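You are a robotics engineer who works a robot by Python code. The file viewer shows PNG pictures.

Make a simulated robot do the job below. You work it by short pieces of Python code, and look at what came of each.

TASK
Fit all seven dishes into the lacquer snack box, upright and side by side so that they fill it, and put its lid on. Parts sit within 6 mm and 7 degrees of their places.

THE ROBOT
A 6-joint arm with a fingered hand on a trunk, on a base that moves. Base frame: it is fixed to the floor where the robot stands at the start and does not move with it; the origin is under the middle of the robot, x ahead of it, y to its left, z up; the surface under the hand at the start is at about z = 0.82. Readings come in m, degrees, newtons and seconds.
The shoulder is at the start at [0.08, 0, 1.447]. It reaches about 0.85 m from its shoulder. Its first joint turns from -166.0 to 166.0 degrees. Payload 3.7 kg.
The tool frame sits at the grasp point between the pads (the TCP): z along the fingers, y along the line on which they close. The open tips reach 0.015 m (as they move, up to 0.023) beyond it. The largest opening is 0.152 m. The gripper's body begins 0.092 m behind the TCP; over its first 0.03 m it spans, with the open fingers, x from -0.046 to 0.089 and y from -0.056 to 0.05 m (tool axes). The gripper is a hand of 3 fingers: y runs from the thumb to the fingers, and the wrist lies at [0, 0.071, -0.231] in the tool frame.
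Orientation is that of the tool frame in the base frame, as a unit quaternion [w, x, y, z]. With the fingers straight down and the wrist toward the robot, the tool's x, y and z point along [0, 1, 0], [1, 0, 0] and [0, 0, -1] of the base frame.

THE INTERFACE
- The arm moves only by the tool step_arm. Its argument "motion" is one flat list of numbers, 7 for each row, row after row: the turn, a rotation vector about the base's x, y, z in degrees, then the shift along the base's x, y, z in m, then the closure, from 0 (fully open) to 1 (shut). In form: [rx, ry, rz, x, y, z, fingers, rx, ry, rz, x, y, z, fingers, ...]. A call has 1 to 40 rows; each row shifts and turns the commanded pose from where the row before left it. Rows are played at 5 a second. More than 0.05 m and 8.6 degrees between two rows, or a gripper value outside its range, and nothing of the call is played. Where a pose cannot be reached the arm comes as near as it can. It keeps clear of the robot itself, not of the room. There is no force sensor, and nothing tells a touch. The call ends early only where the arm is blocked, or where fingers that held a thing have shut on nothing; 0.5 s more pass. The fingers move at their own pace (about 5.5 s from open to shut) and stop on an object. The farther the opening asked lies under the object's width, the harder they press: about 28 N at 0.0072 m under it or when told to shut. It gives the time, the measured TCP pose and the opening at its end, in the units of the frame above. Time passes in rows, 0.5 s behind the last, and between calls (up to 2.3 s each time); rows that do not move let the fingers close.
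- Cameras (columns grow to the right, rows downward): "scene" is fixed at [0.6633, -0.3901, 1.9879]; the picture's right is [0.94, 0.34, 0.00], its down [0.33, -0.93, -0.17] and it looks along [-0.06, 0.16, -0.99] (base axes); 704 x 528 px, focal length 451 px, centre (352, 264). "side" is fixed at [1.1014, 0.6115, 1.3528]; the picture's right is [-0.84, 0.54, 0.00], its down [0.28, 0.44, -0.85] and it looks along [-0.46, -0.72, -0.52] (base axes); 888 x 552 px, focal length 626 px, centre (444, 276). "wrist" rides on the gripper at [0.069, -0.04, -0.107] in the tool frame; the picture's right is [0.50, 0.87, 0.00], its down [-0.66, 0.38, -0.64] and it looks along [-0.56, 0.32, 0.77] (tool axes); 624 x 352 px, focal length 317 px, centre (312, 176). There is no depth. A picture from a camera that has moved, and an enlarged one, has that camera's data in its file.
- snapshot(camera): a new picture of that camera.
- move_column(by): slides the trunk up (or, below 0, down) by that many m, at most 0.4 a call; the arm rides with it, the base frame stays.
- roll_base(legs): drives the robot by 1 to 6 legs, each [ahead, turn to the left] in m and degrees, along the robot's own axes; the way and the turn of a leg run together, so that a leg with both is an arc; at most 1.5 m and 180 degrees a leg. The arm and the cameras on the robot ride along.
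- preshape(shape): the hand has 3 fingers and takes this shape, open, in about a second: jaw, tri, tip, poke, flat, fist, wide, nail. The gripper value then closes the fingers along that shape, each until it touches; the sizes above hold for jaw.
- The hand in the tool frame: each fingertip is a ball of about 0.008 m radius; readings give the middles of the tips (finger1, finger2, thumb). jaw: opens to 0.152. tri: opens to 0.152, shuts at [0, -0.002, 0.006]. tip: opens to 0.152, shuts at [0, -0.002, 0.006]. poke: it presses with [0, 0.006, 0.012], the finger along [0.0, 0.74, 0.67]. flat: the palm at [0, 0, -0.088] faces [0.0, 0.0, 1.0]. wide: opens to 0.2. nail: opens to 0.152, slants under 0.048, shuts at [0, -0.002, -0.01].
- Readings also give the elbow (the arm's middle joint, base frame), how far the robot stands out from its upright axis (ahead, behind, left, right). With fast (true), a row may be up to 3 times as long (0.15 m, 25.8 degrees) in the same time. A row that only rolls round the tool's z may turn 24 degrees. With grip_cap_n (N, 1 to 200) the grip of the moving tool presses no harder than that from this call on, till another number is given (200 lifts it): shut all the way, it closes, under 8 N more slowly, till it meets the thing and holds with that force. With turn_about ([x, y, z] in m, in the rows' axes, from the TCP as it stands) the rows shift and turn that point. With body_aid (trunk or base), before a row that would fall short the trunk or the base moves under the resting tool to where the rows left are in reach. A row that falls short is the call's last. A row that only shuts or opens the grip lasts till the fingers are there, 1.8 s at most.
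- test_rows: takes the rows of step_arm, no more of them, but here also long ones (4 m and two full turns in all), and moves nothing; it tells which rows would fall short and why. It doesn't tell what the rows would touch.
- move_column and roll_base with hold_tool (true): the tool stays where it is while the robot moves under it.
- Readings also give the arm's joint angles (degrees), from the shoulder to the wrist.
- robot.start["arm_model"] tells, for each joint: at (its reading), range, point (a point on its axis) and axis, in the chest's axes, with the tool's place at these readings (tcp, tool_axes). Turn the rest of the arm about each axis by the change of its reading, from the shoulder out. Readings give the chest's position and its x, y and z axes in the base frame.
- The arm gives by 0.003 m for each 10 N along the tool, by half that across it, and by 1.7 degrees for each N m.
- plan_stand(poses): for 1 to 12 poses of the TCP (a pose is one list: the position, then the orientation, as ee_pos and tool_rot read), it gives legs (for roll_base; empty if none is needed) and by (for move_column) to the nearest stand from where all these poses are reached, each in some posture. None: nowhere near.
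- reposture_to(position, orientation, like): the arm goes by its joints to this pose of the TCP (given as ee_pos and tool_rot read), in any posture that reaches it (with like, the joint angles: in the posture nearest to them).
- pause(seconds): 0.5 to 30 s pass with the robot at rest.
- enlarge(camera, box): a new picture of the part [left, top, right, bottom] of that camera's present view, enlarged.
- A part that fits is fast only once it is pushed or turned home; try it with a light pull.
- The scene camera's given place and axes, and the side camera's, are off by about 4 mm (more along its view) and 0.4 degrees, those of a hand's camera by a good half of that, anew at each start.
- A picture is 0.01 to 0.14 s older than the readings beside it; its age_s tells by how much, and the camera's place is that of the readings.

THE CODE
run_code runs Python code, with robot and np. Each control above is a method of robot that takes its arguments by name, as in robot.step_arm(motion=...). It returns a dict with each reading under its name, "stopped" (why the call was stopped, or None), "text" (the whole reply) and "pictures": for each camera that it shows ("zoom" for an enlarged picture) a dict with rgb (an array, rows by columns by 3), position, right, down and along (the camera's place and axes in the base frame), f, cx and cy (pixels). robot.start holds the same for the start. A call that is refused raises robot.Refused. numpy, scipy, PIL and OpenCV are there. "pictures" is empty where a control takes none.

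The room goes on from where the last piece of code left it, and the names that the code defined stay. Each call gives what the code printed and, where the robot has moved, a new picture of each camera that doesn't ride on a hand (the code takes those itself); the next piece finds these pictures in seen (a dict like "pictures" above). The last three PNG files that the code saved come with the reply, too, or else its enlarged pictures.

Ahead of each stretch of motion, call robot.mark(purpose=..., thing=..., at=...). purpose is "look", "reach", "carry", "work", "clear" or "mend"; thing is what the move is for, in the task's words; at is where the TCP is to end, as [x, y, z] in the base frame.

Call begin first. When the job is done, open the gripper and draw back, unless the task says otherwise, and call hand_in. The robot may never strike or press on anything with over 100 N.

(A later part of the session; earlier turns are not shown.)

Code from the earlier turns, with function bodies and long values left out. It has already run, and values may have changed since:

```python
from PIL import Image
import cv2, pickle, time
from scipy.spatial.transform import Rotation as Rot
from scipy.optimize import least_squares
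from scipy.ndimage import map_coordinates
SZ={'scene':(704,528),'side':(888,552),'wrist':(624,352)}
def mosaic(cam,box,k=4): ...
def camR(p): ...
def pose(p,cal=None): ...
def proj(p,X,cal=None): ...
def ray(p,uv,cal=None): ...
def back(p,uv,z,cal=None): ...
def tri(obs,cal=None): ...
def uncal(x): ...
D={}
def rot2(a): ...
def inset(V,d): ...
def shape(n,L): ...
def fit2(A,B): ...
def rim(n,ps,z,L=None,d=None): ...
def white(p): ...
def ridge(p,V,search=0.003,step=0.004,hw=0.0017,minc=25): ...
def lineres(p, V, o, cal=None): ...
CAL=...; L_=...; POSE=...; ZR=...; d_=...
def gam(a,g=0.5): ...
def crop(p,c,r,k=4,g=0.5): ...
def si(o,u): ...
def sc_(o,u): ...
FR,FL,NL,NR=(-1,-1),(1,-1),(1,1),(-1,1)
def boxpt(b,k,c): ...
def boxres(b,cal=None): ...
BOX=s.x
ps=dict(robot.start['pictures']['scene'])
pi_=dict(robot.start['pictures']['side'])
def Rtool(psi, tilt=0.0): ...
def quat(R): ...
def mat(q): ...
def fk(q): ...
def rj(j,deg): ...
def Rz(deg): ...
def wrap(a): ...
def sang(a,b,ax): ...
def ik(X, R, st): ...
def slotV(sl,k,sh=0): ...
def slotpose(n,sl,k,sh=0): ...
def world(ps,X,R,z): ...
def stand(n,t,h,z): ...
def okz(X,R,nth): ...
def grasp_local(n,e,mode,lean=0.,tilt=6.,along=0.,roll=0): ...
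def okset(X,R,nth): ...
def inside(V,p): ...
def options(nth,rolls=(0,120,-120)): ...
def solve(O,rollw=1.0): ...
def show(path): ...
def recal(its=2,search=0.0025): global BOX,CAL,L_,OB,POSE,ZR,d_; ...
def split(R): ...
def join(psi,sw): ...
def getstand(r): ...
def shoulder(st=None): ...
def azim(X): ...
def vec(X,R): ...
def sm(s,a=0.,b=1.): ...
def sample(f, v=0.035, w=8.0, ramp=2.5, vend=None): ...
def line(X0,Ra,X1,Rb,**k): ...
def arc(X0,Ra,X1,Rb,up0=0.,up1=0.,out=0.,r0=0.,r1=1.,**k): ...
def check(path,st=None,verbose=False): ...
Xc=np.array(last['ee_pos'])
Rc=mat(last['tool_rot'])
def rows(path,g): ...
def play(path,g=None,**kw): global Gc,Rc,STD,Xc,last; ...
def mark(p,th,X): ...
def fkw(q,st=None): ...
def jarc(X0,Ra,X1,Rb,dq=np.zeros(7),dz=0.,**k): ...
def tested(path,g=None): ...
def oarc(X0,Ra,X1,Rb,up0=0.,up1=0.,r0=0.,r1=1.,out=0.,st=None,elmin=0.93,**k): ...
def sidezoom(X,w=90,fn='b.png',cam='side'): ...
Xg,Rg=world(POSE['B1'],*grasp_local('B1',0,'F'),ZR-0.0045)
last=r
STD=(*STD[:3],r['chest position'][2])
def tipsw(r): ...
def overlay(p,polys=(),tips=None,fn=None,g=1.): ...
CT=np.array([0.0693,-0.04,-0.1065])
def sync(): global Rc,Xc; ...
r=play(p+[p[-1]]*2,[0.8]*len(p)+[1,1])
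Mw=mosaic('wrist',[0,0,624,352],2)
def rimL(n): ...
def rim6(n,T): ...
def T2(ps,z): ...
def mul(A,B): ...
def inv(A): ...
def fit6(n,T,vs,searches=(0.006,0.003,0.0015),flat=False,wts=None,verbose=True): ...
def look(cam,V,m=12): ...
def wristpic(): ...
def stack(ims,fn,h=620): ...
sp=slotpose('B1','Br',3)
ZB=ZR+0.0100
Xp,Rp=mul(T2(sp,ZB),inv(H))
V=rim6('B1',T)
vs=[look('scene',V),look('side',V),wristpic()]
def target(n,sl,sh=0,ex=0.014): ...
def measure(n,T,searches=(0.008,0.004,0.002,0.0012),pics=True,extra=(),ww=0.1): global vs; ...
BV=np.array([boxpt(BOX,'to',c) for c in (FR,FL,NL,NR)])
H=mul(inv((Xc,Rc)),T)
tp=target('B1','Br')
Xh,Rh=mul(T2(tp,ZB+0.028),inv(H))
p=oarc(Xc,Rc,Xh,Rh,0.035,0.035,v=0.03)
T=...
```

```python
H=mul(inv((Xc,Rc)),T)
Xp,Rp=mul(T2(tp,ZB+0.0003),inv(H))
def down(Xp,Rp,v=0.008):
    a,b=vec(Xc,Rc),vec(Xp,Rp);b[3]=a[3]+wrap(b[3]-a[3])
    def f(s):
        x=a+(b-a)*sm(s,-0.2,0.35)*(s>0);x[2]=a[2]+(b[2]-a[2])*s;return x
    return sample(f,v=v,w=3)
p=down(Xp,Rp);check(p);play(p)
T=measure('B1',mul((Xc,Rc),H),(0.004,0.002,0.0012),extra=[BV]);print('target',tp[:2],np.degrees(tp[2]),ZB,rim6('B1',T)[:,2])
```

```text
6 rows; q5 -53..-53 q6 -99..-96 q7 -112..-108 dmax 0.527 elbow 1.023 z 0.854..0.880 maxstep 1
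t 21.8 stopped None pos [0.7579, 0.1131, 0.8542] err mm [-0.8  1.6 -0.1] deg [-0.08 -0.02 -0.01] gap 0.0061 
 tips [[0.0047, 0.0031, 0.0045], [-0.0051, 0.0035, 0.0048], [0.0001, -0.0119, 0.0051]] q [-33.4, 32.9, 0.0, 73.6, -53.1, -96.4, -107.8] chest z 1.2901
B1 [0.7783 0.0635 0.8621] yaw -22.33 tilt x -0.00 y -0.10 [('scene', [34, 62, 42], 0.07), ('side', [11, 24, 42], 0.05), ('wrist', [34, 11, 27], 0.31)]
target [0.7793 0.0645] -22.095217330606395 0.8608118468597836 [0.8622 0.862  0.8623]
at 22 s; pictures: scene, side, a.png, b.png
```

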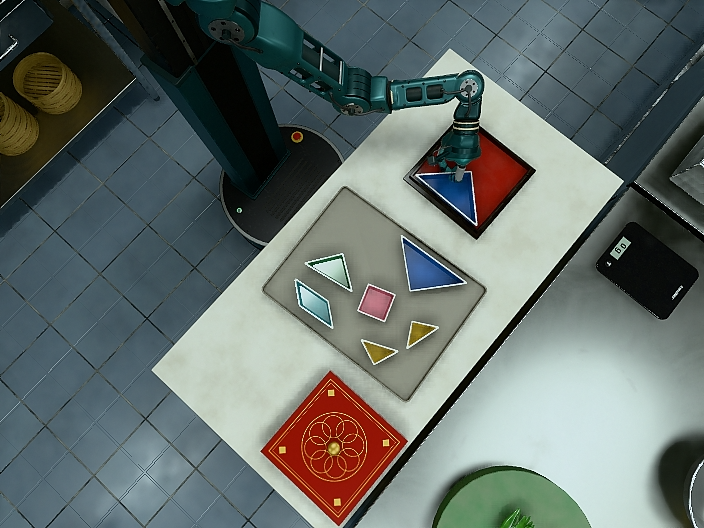

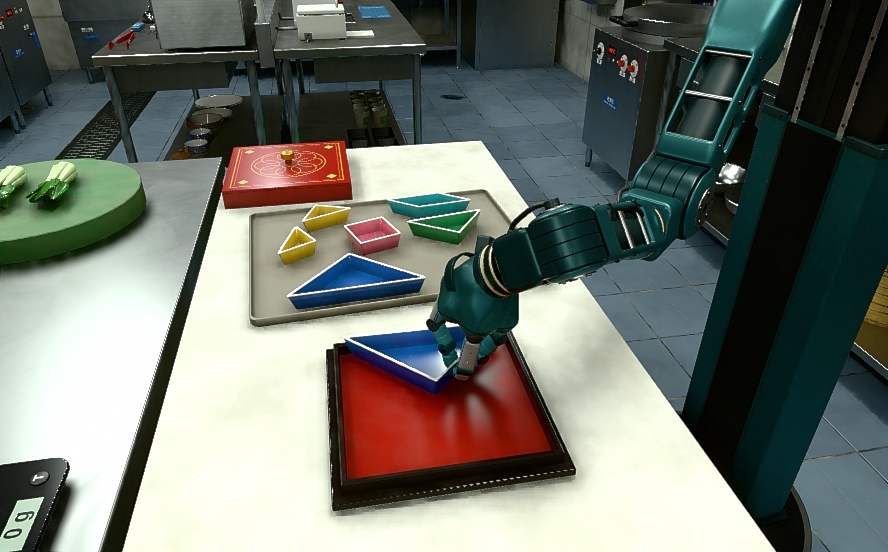

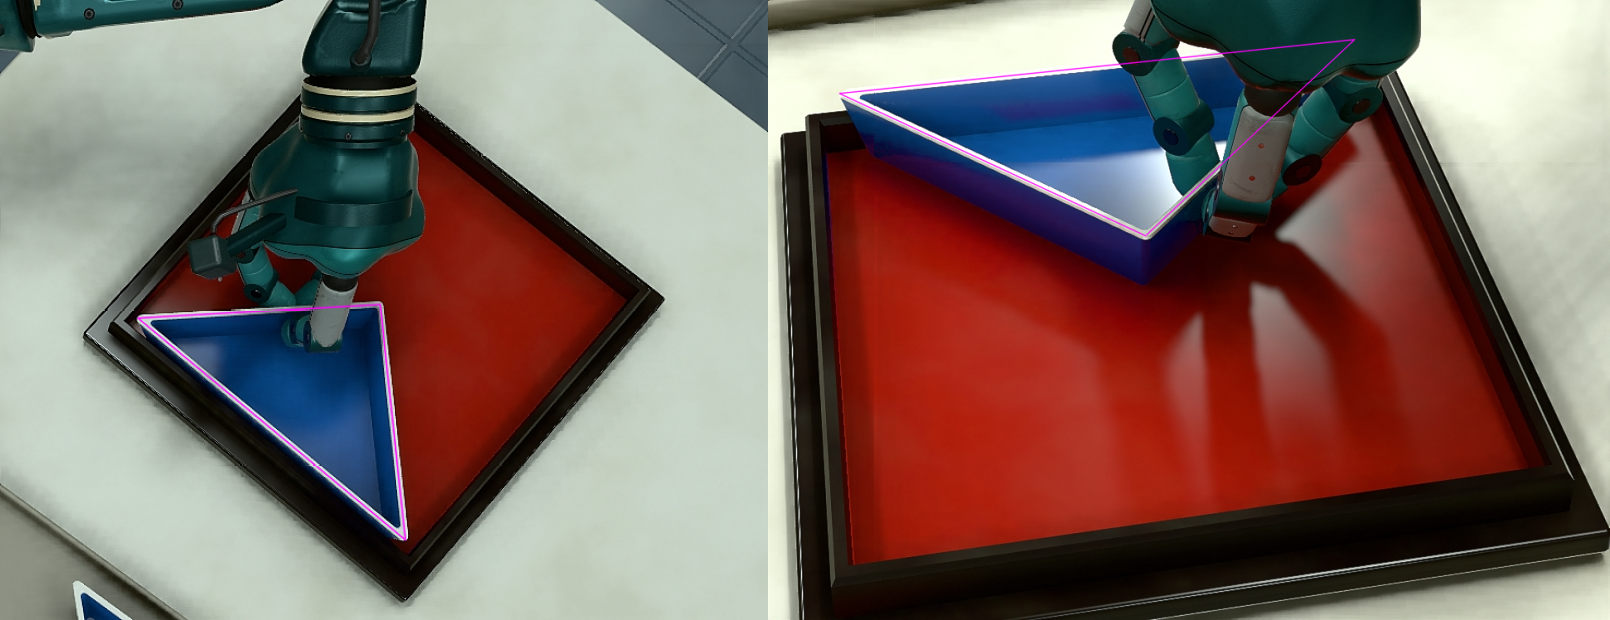

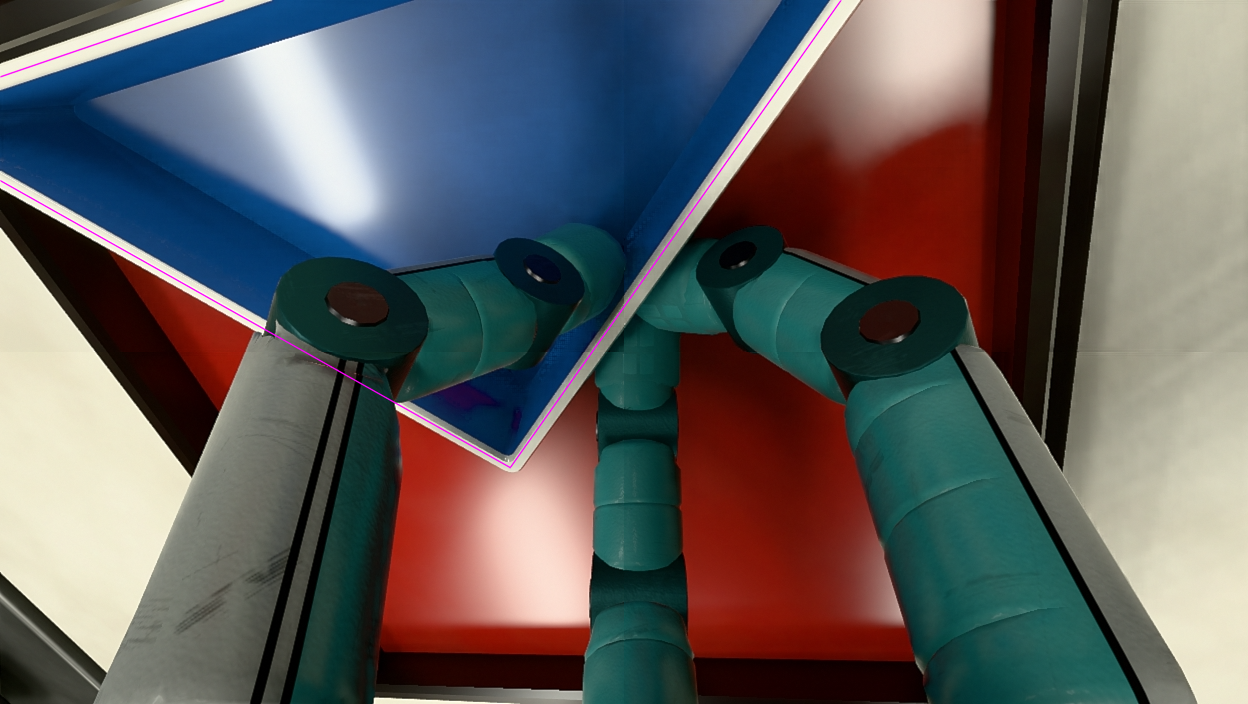

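```python
def grasp_local(n,e,mode,lean=0.,tilt=9.,along=0.,roll=0):
    V=inset(shape(n,L_),0.00345);A,B=V[e],V[(e+1)%len(V)];u=(B-A)/np.linalg.norm(B-A);m=np.array([u[1],-u[0]])
    X=A+u*(-A@u+along);psi=np.degrees(np.arctan2(m[1],m[0]))+(0 if mode=='F' else 180)
    R=Rot.from_rotvec(np.radians(tilt)*np.r_[u,0]).as_matrix()@Rot.from_rotvec(np.radians(lean)*np.r_[m,0]).as_matrix()@Rtool(psi)
    up=np.r_[m*np.sin(np.radians(8)),np.cos(np.radians(8))]
    C=np.r_[X,-0.0045]-up*0.0050   # pinch point in the wall
    return C+R[:,1]*0.0043-R[:,2]*0.005,R,up
def gplan(n,e,mode,lean,tilt,along=0.):
    X,R,up=grasp_local(n,e,mode,lean,tilt,along);T=T2(POSE[n],ZR);return (*mul(T,(X,R)),T[1]@up,(X,R),up)
for lean in (0,-5,-10,-15):
    Xg,Rg,ug,GL,UL=gplan('Y1',2,'F',lean,9)
    Xp,Rp=mul(T2(target('Y1','Yb'),ZB),GL)
    print(lean,ik(Xg,Rg,STD)[:2],ik(Xp,Rp,STD)[:2],ik(Xp+[0,0,.04],Rp,STD)[0][6])
for lean in (0,-5,-10):
    Xg,Rg,ug,GL,UL=gplan('B2',2,'F',lean,12,0.003)
    Xp,Rp=mul(T2(target('B2','Bt'),ZB),GL)
    print('B2',lean,ik(Xg,Rg,STD)[:2],ik(Xp,Rp,STD)[:2],rot2(-BOX[2])@(Xp[:2]-BOX[:2]))
# taper check
def poly(n,ps,d,z): V=inset(shape(n,L_),d)@rot2(ps[2]).T+ps[:2];return np.c_[V,np.full(len(V),z)]
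p=sidezoom([*POSE['S'][:2],.84],45,None)
overlay(p,[poly('S',POSE['S'],.001,ZR),poly('S',POSE['S'],.005,ZR-.027)],fn='a.png');
```

```text
0 (None, np.float64(0.6353698928500083)) (array([-23.2087,  40.9085,   0.    ,  60.4481,  14.879 , -54.4137, 160.5227]), np.float64(0.557838870849629)) 162.74783594774283
-5 (None, np.float64(0.6200369123357526)) (array([-21.0371,  42.3459,   0.    ,  57.4398,  21.4566, -54.9402, 158.1082]), np.float64(0.5638823505610053)) 161.3224334075469
-10 (array([  12.91  ,   58.464 ,    0.    ,   20.9047,  -44.7244,  -48.3777, -102.2619]), np.float64(0.6059550789550912)) (array([-18.946 ,  44.1152,   0.    ,  53.3574,  28.0528, -55.2177, 155.391 ]), np.float64(0.571475542542291)) 159.65372208490191
-15 (array([  14.2252,   49.9755,    0.    ,   38.2594,  -37.6511,  -50.5032, -108.9174]), np.float64(0.5933242342920516)) (array([-16.9553,  46.3488,   0.    ,  47.91  ,  34.7824, -55.2009, 152.1163]), np.float64(0.5805011337089481)) 157.5920876026628
B2 0 (array([ 25.3094,  34.5733,   0.    ,  68.9714,  47.8849, -82.4573, 113.7826]), np.float64(0.5386939471042964)) (None, np.float64(0.6151694424511561)) [0.0348 0.0353]
B2 -5 (array([ 26.1281,  38.6623,   0.    ,  61.0943,  49.9935, -84.0842, 113.4088]), np.float64(0.556491577725691)) (array([-33.9659,  52.562 ,   0.    ,  35.217 , -52.0362, -80.6259, -88.2919]), np.float64(0.596514840076723)) [0.0344 0.035 ]
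B2 -10 (array([ 26.8423,  43.4367,   0.    ,  51.2185,  51.9938, -84.9577, 112.0495]), np.float64(0.5751713658423434)) (array([-33.7036,  45.6458,   0.    ,  48.9671, -51.1638, -80.8341, -90.6649]), np.float64(0.5788495220234787)) [0.0341 0.0347]
at 22 s; pictures: a.png
```

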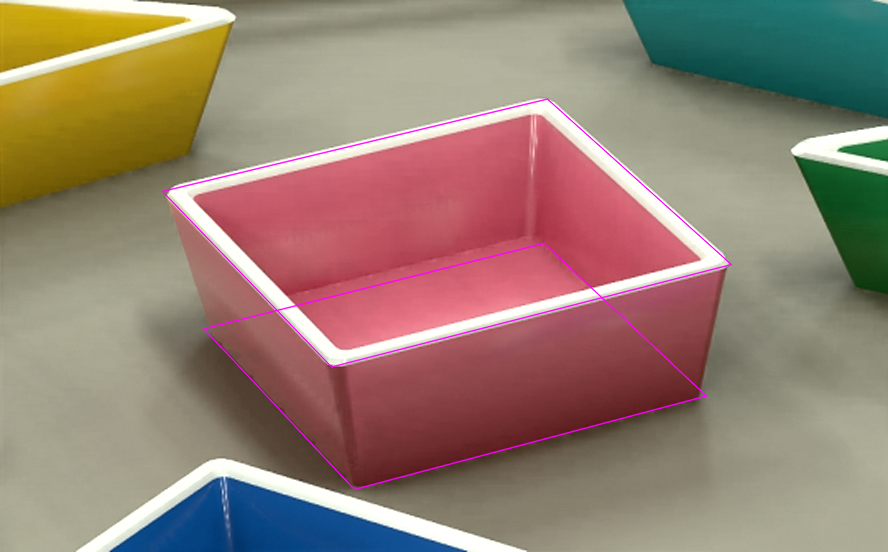

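```python
Xc=Xc+np.array([0.0003,0.0018,-0.0002])
GO=0.85
def leave_and_reach(nprev,upprev,nxt,Xg,Rg,ug,hover=0.03,rise=0.03,release=True,**k):
    global Xc,Rc
    X1=Xc+upprev*rise
    p1=[(Xc+upprev*rise*s,Rc) for s in (0.15,0.5,1.0)]
    p2=oarc(X1,Rc,Xg+ug*hover,Rg,0.03,0.04,v=0.035,ramp=1.8,**k);check(p1+p2)
    if not tested(p1+p2,GO): raise RuntimeError('not reachable')
    mark('clear',nprev,X1)
    if release: play([(Xc,Rc)]+p1,GO)
    else: play(p1,GO)
    mark('reach',nxt,Xg);play(p2,GO)
def placed(n,sl,sh=0,T=None):
    tp=slotpose(n,sl,3,sh);T=T or PL.get(n) or T2(target(n,sl,sh),ZB)
    T=fit6(n,T,vb,(0.0018,0.0012,0.0012),verbose=False);PL[n]=T
    e=Rot.from_matrix(T[1]).as_euler('zxy',degrees=True)
    print(n,'off nominal (box axes, mm)',np.round(rot2(-BOX[2])@(T[0][:2]-tp[:2])*1000,1),'yaw %.2f'%wrap(e[0]-np.degrees(tp[2])),'rim z',rim6(n,T)[:,2])
def boxlook():
    global vb
    vb=[look('scene',BV),look('side',BV)]
def wristcorr(n,nb=()):
    # where the dish is, as seen from the hand, against where the commanded pose puts it
    v=wristpic();v['position']=Xc+Rc@CT
    O={m:ridge(v,rim(m,POSE[m],ZR),search=0.004,step=0.002) for m in (n,*nb)}
    def res(x):
        e=np.concatenate([lineres(v,rim(m,POSE[m],ZR)+x,o) for m,o in O.items() if len(o)])/0.0005;return np.r_[e/(1+e*e)**0.4,x/0.003]
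    x=least_squares(res,np.zeros(3),x_scale=.001).x;print('seen offset mm',np.round(x*1000,1),{m:len(o) for m,o in O.items()})
    overlay(v,[rim(m,POSE[m],ZR)+x for m in O],fn='b.png');return x
PL={}
Xg,Rg,ug,GL,UL=gplan('Y1',2,'F',-15,9);Xg=Xg+ug*0.0015
upB=T[1]@grasp_local('B1',0,'F')[2]
leave_and_reach('large blue triangular dish',upB,'small yellow triangular dish',Xg,Rg,ug)
boxlook();placed('B1','Br',T=T);stack([overlay(v,[rim6(n,PL[n]) for n in PL]) for v in vb],'a.png')
dx=wristcorr('Y1',('B2','S'))
```

```text
16 rows; q5 -54..-34 q6 -100..-58 q7 -121..-108 dmax 0.579 elbow 1.020 z 0.859..0.906 maxstep 9
every row is in reach
t 23.9 stopped None pos [0.7562, 0.116, 0.8821] err mm [-1.1 -1.2 -1.7] deg [-0.44  0.02 -0.03] gap 0.0229 
 tips [[0.0167, 0.0106, 0.0064], [-0.0176, 0.0104, 0.0055], [0.0004, -0.02, 0.0061]] q [-33.9, 33.8, 0.0, 78.1, -54.0, -99.9, -111.9] chest z 1.2901
t 27.0 stopped None pos [0.8021, -0.283, 0.8746] err mm [-0.1  0.4 -2.1] deg [0.24 0.24 0.18] gap 0.0229 
 tips [[0.0167, 0.0106, 0.0064], [-0.0176, 0.0104, 0.0055], [0.0004, -0.02, 0.0061]] q [14.1, 48.2, 0.0, 48.4, -33.9, -57.6, -115.3] chest z 1.2901
B1 off nominal (box axes, mm) [-1. -2.] yaw -0.41 rim z [0.8605 0.8605 0.8609]
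seen offset mm [2.4 1.7 2.3] {'Y1': 62, 'B2': 78, 'S': 3}
at 27 s; pictures: scene, side, a.png, b.png
```

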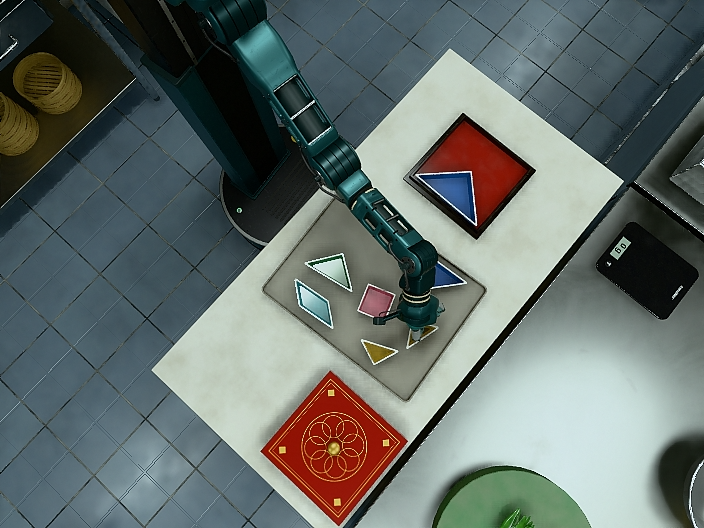

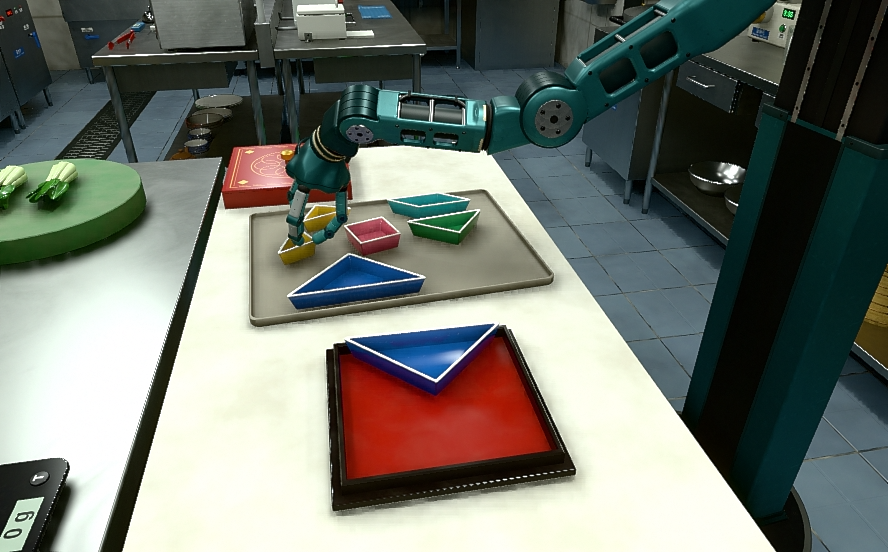

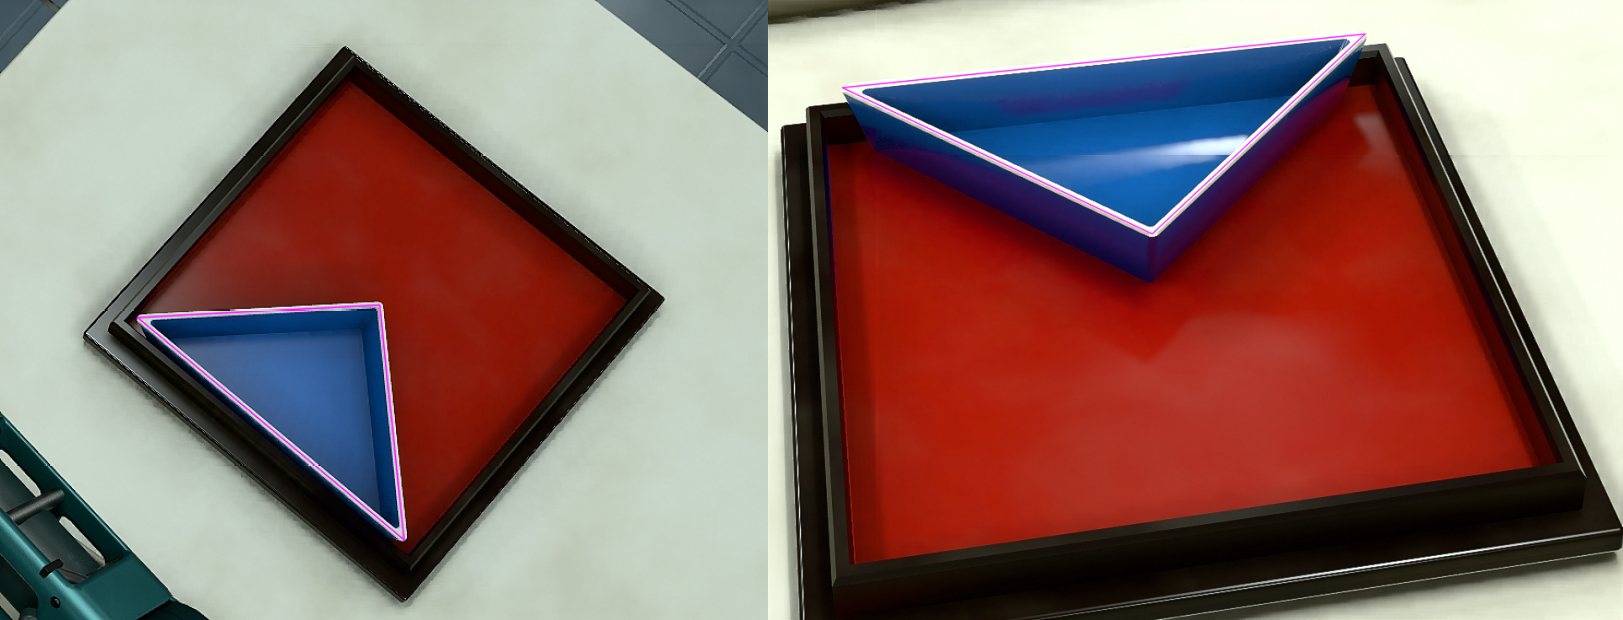

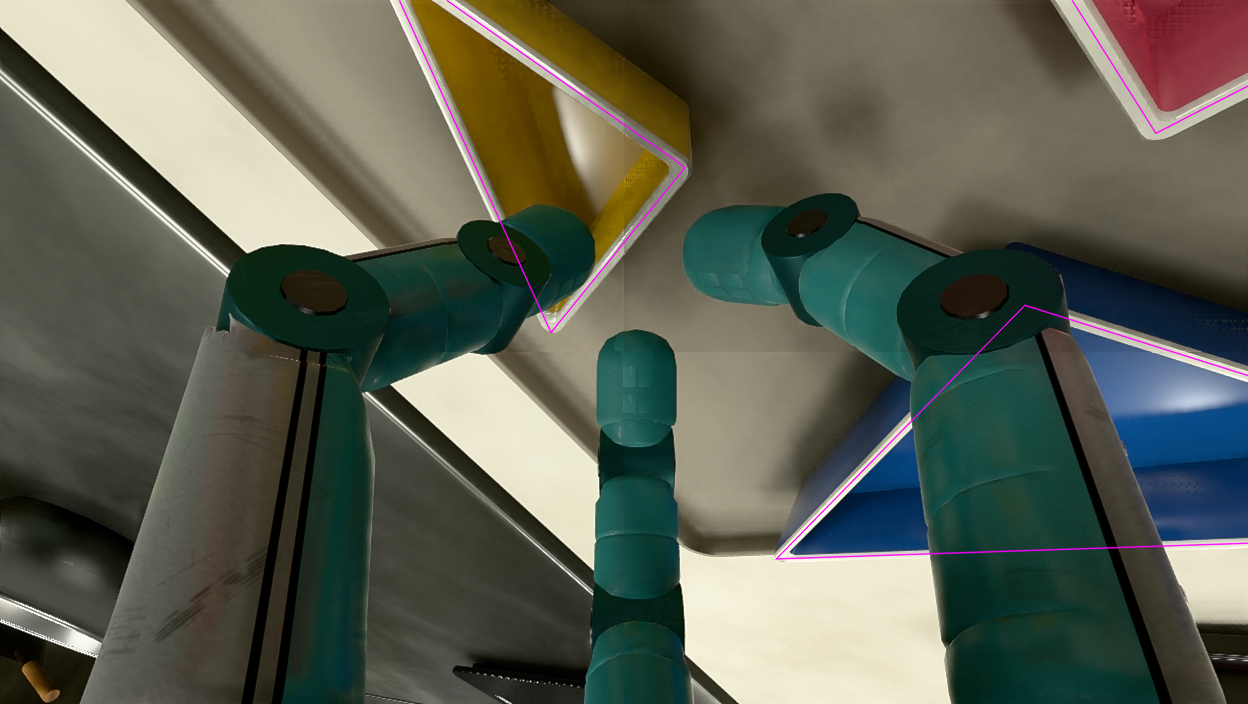

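```python
ZB=0.8606
def pinch(n,name,Xg,Rg,dx):
    mark('reach',name,Xg+dx)
    a=Xc.copy();b=Xg+dx;base=b-a-dx
    p=[(a+dx*min(1,2.5*s)+base*s,Rg) for s in (0.15,0.45,0.75,0.93,1.0)]
    play(p+[p[-1]]*2,[GO]*len(p)+[1,1])
    return measure(n,T2(POSE[n],ZR),(0.005,0.002,0.0012),ww=0.02)
def body(n):
    return np.vstack([np.c_[inset(shape(n,L_),d),np.full(len(D[n]),z)] for d,z in ((.001,0),(.005,-.027))])
def low(n,T): return (body(n)@T[1].T+T[0])[:,2].min()
T=pinch('Y1','small yellow triangular dish',Xg,Rg,dx*0.85);print(POSE['Y1'][:2],np.degrees(POSE['Y1'][2]))
H=mul(inv((Xc,Rc)),T)
tp=target('Y1','Yb');Xh,Rh=mul(T2(tp,ZB+0.028),inv(H))
p1=[(Xc+[0,0,z],Rc) for z in (0.004,0.014,0.03)]
p2=oarc(p1[-1][0],Rc,Xh,Rh,0.10,0.10,r0=0.04,r1=0.96,out=25,v=0.035,w=8.3,ramp=1.8);p=p1+p2;check(p)
for q in p[::2]: print(np.round(vec(*q),3),round(low('Y1',mul(q,H)),3),np.round(ik(*q,STD)[0]))
tested(p)
```

```text
t 30.1 stopped None pos [0.8028, -0.2855, 0.848] err mm [-2.   0.6 -0.9] deg [0.22 0.24 0.3 ] gap 0.0062 
 tips [[0.0049, 0.003, 0.0053], [-0.0064, 0.0026, 0.0028], [-0.0002, -0.0123, 0.0061]] q [14.2, 50.1, 0.0, 38.6, -37.2, -51.0, -109.7] chest z 1.2901
Y1 [ 0.8084 -0.3131  0.8521] yaw 54.15 tilt x 0.26 y 1.40 [('scene', [10, 26, 2], 0.08), ('side', [5, 17, 4], 0.07), ('wrist', [13, 16, 16], 0.37)]
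[ 0.8074 -0.3142] 52.2324324218003
41 rows; q5 -39..56 q6 -111..-52 q7 -116..160 dmax 0.600 elbow 1.075 z 0.853..0.957 maxstep 9
[  0.805  -0.286   0.853  98.42   -6.827 -16.048] 0.828 [  14.   50.    0.   40.  -37.  -52. -110.]
[  0.805  -0.286   0.879  98.42   -6.827 -16.048] 0.854 [  14.   49.    0.   47.  -34.  -57. -115.]
[  0.81   -0.268   0.911  92.819  -7.029 -16.931] 0.885 [  12.   49.    0.   55.  -35.  -67. -112.]
[  0.819  -0.242   0.927  78.374  -7.347 -19.277] 0.895 [  8.  51.   0.  55. -38. -78. -97.]
[  0.829  -0.218   0.937  63.59   -7.34  -21.668] 0.897 [  6.  53.   0.  53. -38. -88. -83.]
[  0.839  -0.194   0.943  48.758  -6.95  -23.919] 0.896 [  4.  56.   0.  50. -35. -96. -68.]
[  0.849  -0.17    0.948  33.941  -6.149 -25.88 ] 0.895 [   3.   59.    0.   45.  -29. -102.  -53.]
[  0.858  -0.145   0.952  19.164  -4.938 -27.414] 0.895 [   2.   62.    0.   40.  -20. -107.  -38.]
[  0.866  -0.12    0.954   4.447  -3.346 -28.402] 0.898 [   2.   65.    0.   36.  -10. -110.  -24.]
[  0.873  -0.094   0.956 -10.195  -1.428 -28.757] 0.903 [   2.   66.    0.   32.    2. -111.   -9.]
[  0.877  -0.068   0.957 -24.748   0.735 -28.432] 0.912 [   2.   67.    0.   31.   14. -111.    6.]
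[  0.879  -0.041   0.957 -39.205   3.052 -27.426] 0.916 [   2.   66.    0.   33.   25. -111.   21.]
[  0.879  -0.014   0.957 -53.569   5.428 -25.781] 0.913 [   1.   63.    0.   37.   36. -110.   37.]
[  0.877   0.013   0.955 -67.856   7.775 -23.574] 0.912 [   1.   59.    0.   42.   46. -107.   54.]
[  0.875   0.039   0.953 -82.087  10.021 -20.9  ] 0.911 [  -0.   56.    0.   48.   52. -101.   70.]
[  0.872   0.065   0.95  -96.285  12.109 -17.864] 0.91 [ -2.  52.   0.  54.  56. -95.  87.]
[   0.87     0.09     0.946 -110.466   14.     -14.57 ] 0.91 [ -4.  49.   0.  59.  56. -87. 103.]
[   0.868    0.116    0.94  -124.62    15.666  -11.113] 0.908 [ -7.  47.   0.  62.  52. -80. 120.]
[   0.867    0.142    0.932 -138.7     17.09    -7.585] 0.904 [-10.  45.   0.  64.  45. -73. 137.]
[   0.867    0.17     0.916 -152.455   18.247   -4.11 ] 0.892 [-14.  45.   0.  62.  36. -67. 154.]
[   0.868    0.189    0.885 -157.869   18.633   -2.745] 0.862 [-17.  45.   0.  56.  32. -60. 159.]
every row is in reach
at 30 s; pictures: scene, side, a.png, b.png
```

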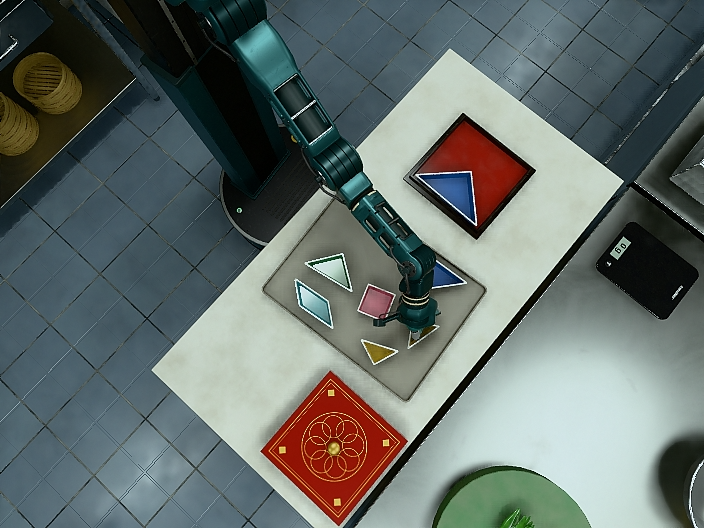

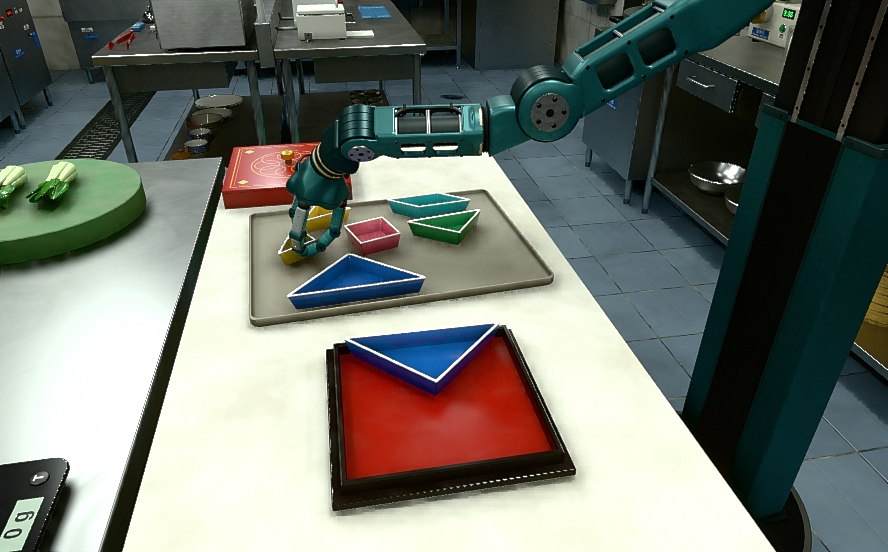

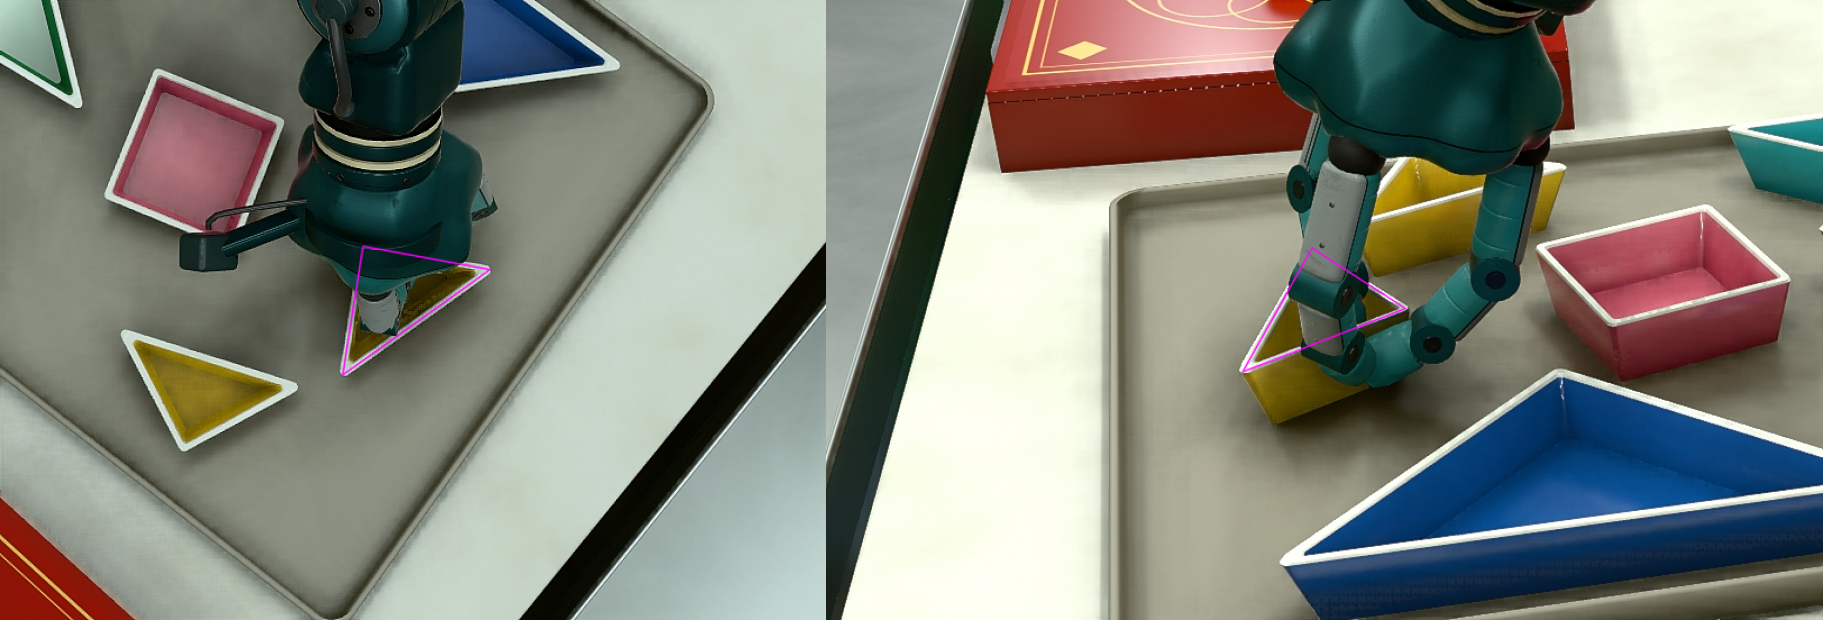

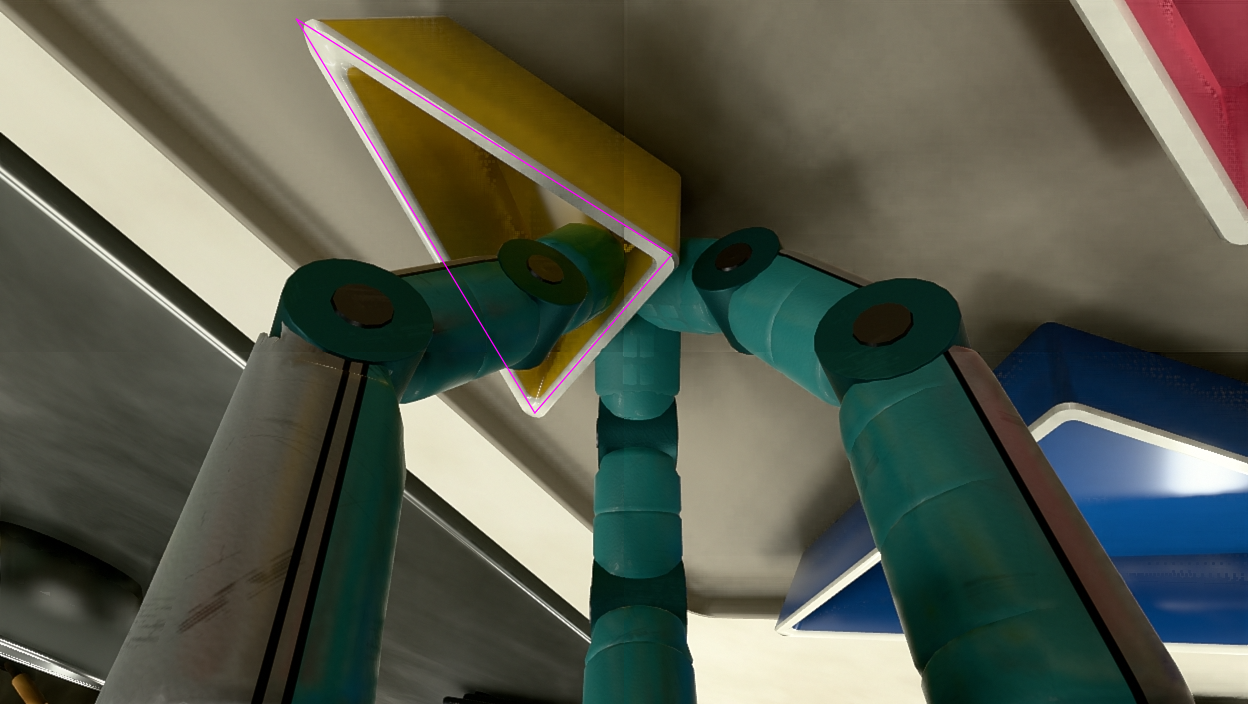

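```python
p=[(Xc+[0,0,0.009],Rc)]+p[2:];print(len(p))
mark('carry','small yellow triangular dish',mul(T2(tp,ZB),inv(H))[0])
play(p);T=measure('Y1',mul((Xc,Rc),H),extra=[BV]);print('target',tp[:2],np.degrees(tp[2]))
```

```text
40
t 38.6 stopped None pos [0.8668, 0.1878, 0.8828] err mm [-1.6 -0.8 -2.4] deg [ 0.31 -0.08  0.36] gap 0.0063 
 tips [[0.0049, 0.003, 0.0053], [-0.0064, 0.0026, 0.0028], [-0.0002, -0.0123, 0.0061]] q [-16.6, 44.8, 0.0, 56.3, 33.1, -60.1, 158.0] chest z 1.2901
Y1 [0.8915 0.1997 0.8879] yaw 156.70 tilt x 0.99 y 1.65 [('scene', [1, 2], 0.52), ('side', [13, 26, 14], 0.03), ('wrist', [16, 3, 1], 0.08)]
target [0.8938 0.1984] 157.90478266939363
at 39 s; pictures: scene, side, a.png, b.png
```

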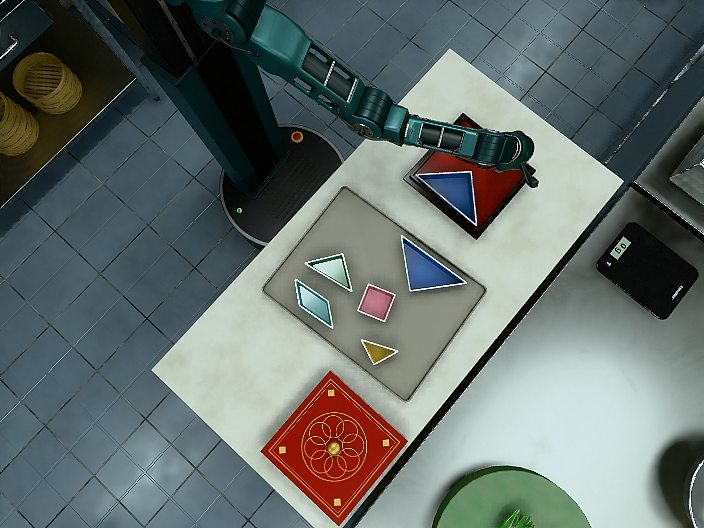

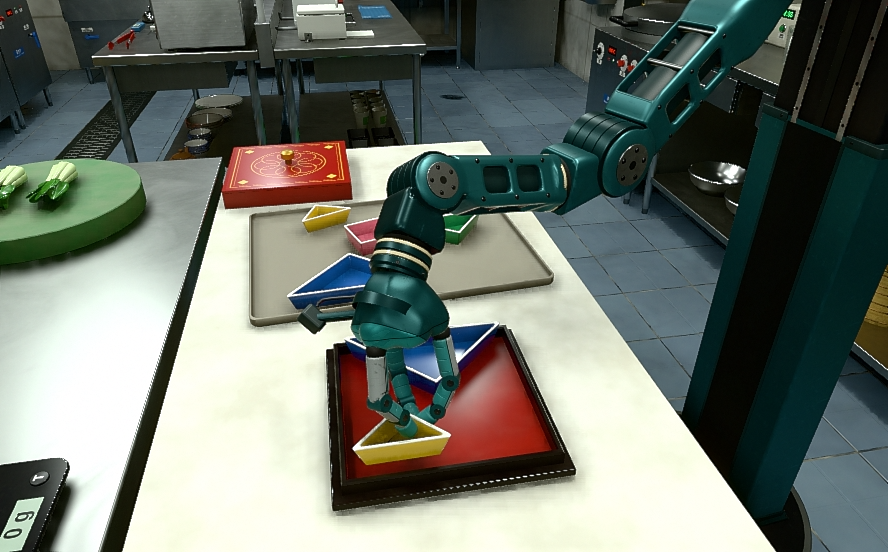

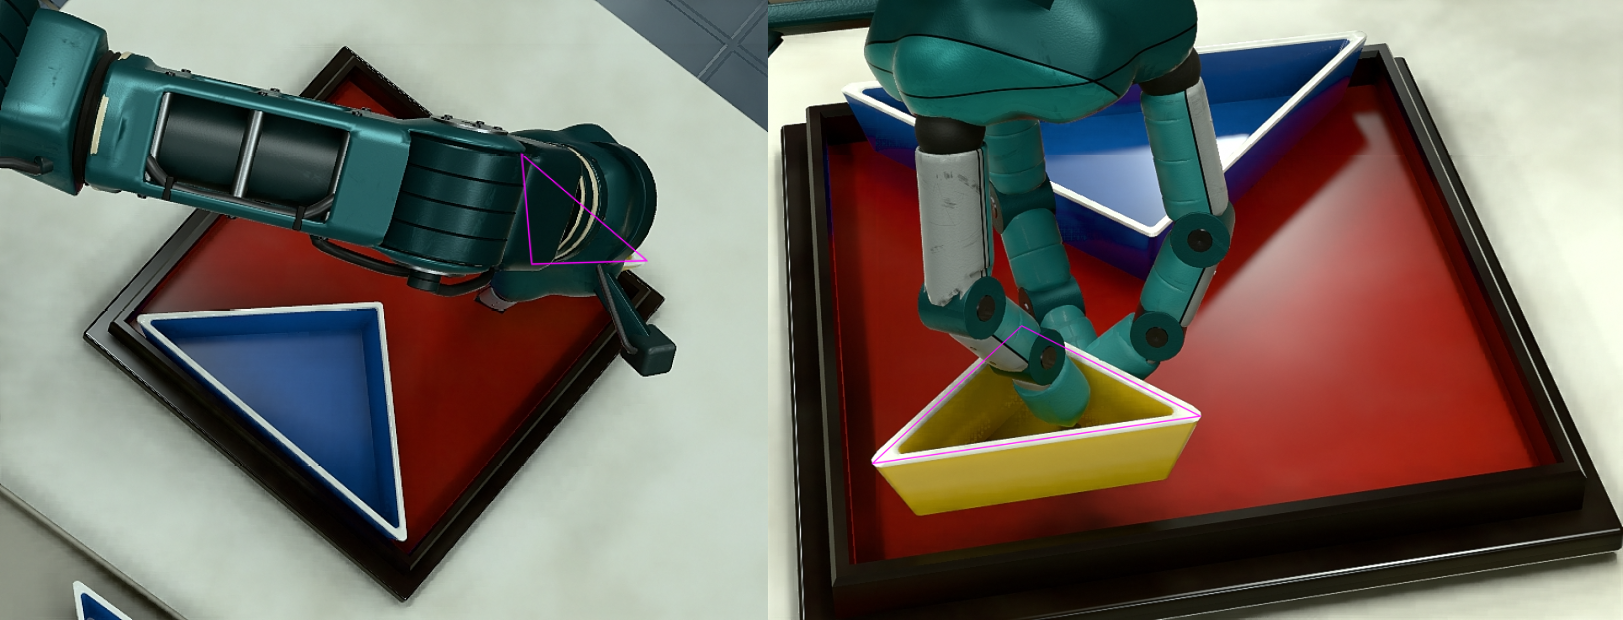

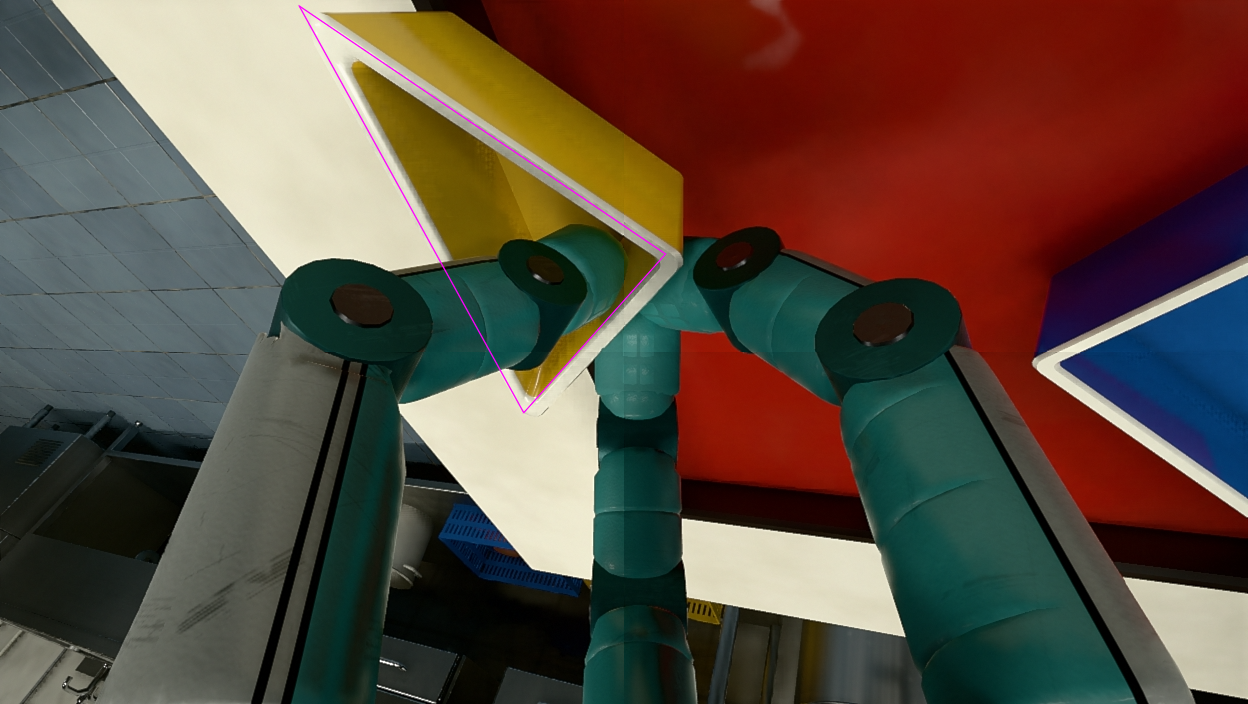

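```python
def edges(p,V,search=0.002,step=0.002):
    W=white(p);out=[];R,t=pose(p)
    if '_m' not in p: p['_m']=cv2.GaussianBlur(p['rgb'].max(2).astype(np.float32),(0,0),0.6)
    up=np.cross(V[1]-V[0],V[2]-V[1]);up/=np.linalg.norm(up)
    for i in range(len(V)):
        A,B=V[i],V[(i+1)%len(V)];ln=np.linalg.norm(B-A)
        for s_ in np.arange(0.009,ln-0.0085,step):
            X=A+(B-A)*s_/ln
            if (X-t)@R[:,2]<0.03: continue
            v=np.cross(B-A,X-t);v/=np.linalg.norm(v);hw=np.sqrt(.00183**2*(1-(v@up)**2)+.00093**2*(v@up)**2)
            u,u1,u2=proj(p,[X,X+(B-A)/ln*0.001,X+v*0.001]);e=u1-u;e/=np.linalg.norm(e);nn=np.array([-e[1],e[0]]);sc=(u2-u)@nn*1000
            if sc<0: nn,sc=-nn,-sc
            for sg in (-1,1):
                ts=sg*(hw*sc+np.arange(-search*sc-4,search*sc+4,0.25));Q=u+ts[:,None]*nn
                if Q.min()<1 or Q[:,0].max()>W.shape[1]-1 or Q[:,1].max()>W.shape[0]-1: continue
                pr=map_coordinates(W,[Q[:,1]-.5,Q[:,0]-.5],order=1);g=-np.convolve(np.gradient(pr),np.ones(5)/5,'same')*4
                j=16+np.argmax(g[16:-16])
                if j in (16,len(g)-17) or g[j]<14: continue
                mx=map_coordinates(p['_m'],[Q[j-9:j-8,1]-.5,Q[j-9:j-8,0]-.5],order=1)[0]
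                if pr[j-9]<95 or pr[j-9]<0.68*mx or pr[j+10]>0.72*pr[j-9]: continue
                out.append((i,*Q[j],sg*hw,sc))
    return np.array(out).reshape(-1,5)
def eres(p,V,o,cal=None): return lineres(p,V,o,cal)+o[:,3]
def fitj(n,T,vs,known={},searches=(0.004,0.002,0.001,0.001),verbose=True):
    dw=np.zeros(6);T0=T
    for se in searches:
        sv=CAL['wrist'];CAL['wrist']=sv+dw
        O=[edges(v,rim6(n,T),se) for v in vs]
        K=[(v,V,edges(v,V,se,0.004)) for v in vs if v['cam']=='wrist' for V in known.values()];CAL['wrist']=sv
        def mk(x): return (T[0]+x[:3],Rot.from_rotvec(x[3:6]).as_matrix()@T[1])
        def res(x):
            V=rim6(n,mk(x));c=dict(CAL,wrist=CAL['wrist']+x[6:]);r=[x[:6]/np.array([.01]*3+[.1]*3),x[6:]/np.array([.0012]*3+[.0025]*3)]
            for v,VV,o in [(v,V,o) for v,o in zip(vs,O)]+K:
                if len(o): e=eres(v,VV,o,c)/(se/5);r.append(e/(1+e*e)**0.42)
            return np.concatenate(r)
        x=least_squares(res,np.r_[np.zeros(6),dw],x_scale=([.001]*3+[.01]*3)*2).x;T=mk(x);dw=x[6:]
    c=dict(CAL,wrist=CAL['wrist']+dw);e=Rot.from_matrix(T[1]).as_euler('zxy',degrees=True)
    if verbose: print(n,T[0],'yaw %.2f tilt x %.2f y %.2f'%tuple(e),[(v['cam'],np.bincount(o[:,0].astype(int)).tolist(),round(float(np.median(abs(eres(v,rim6(n,T),o,c))))*1000,2)) for v,o in zip(vs,O) if len(o)],'\n known',[(len(o),round(float(np.median(abs(eres(v,V,o,c))))*1000,2)) for v,V,o in K if len(o)],'dw',np.round(dw*1000,1))
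    return T,dw
ONTRAY={'B2','S','G','Y2','P'}
def knownrims(n): return {**{m:rim6(m,PL[m]) for m in PL if m!=n},**{m:rim(m,POSE[m],ZR) for m in ONTRAY if m!=n}}
def measure(n,T,searches=(0.005,0.003,0.0015,0.001),extra=(),ww=None):
    global vs
    V=rim6(n,T);Vv=np.vstack([V,*extra]);vs=[look('scene',Vv),look('side',Vv),wristpic()]
    T,dw=fitj(n,T,vs,knownrims(n),searches)
    stack([overlay(v,[rim6(n,T)]) for v in vs[:2]],'a.png')
    sv=CAL['wrist'];CAL['wrist']=sv+dw;overlay(vs[2],[rim6(n,T)],fn='b.png');CAL['wrist']=sv
    return T
T=measure('Y1',T,extra=[BV]);print('target',tp[:2],np.degrees(tp[2]))
```

```text
Y1 [0.8908 0.1985 0.8865] yaw 157.01 tilt x 0.63 y 1.42 [('scene', [4, 2], 0.16), ('side', [37, 80, 43], 0.04), ('wrist', [52, 25, 38], 0.03)] 
 known [(45, 0.1)] dw [-0.1 -1.5 -0.1  1.7  2.1 -0.7]
target [0.8938 0.1984] 157.90478266939363
at 39 s; pictures: a.png, b.png
```

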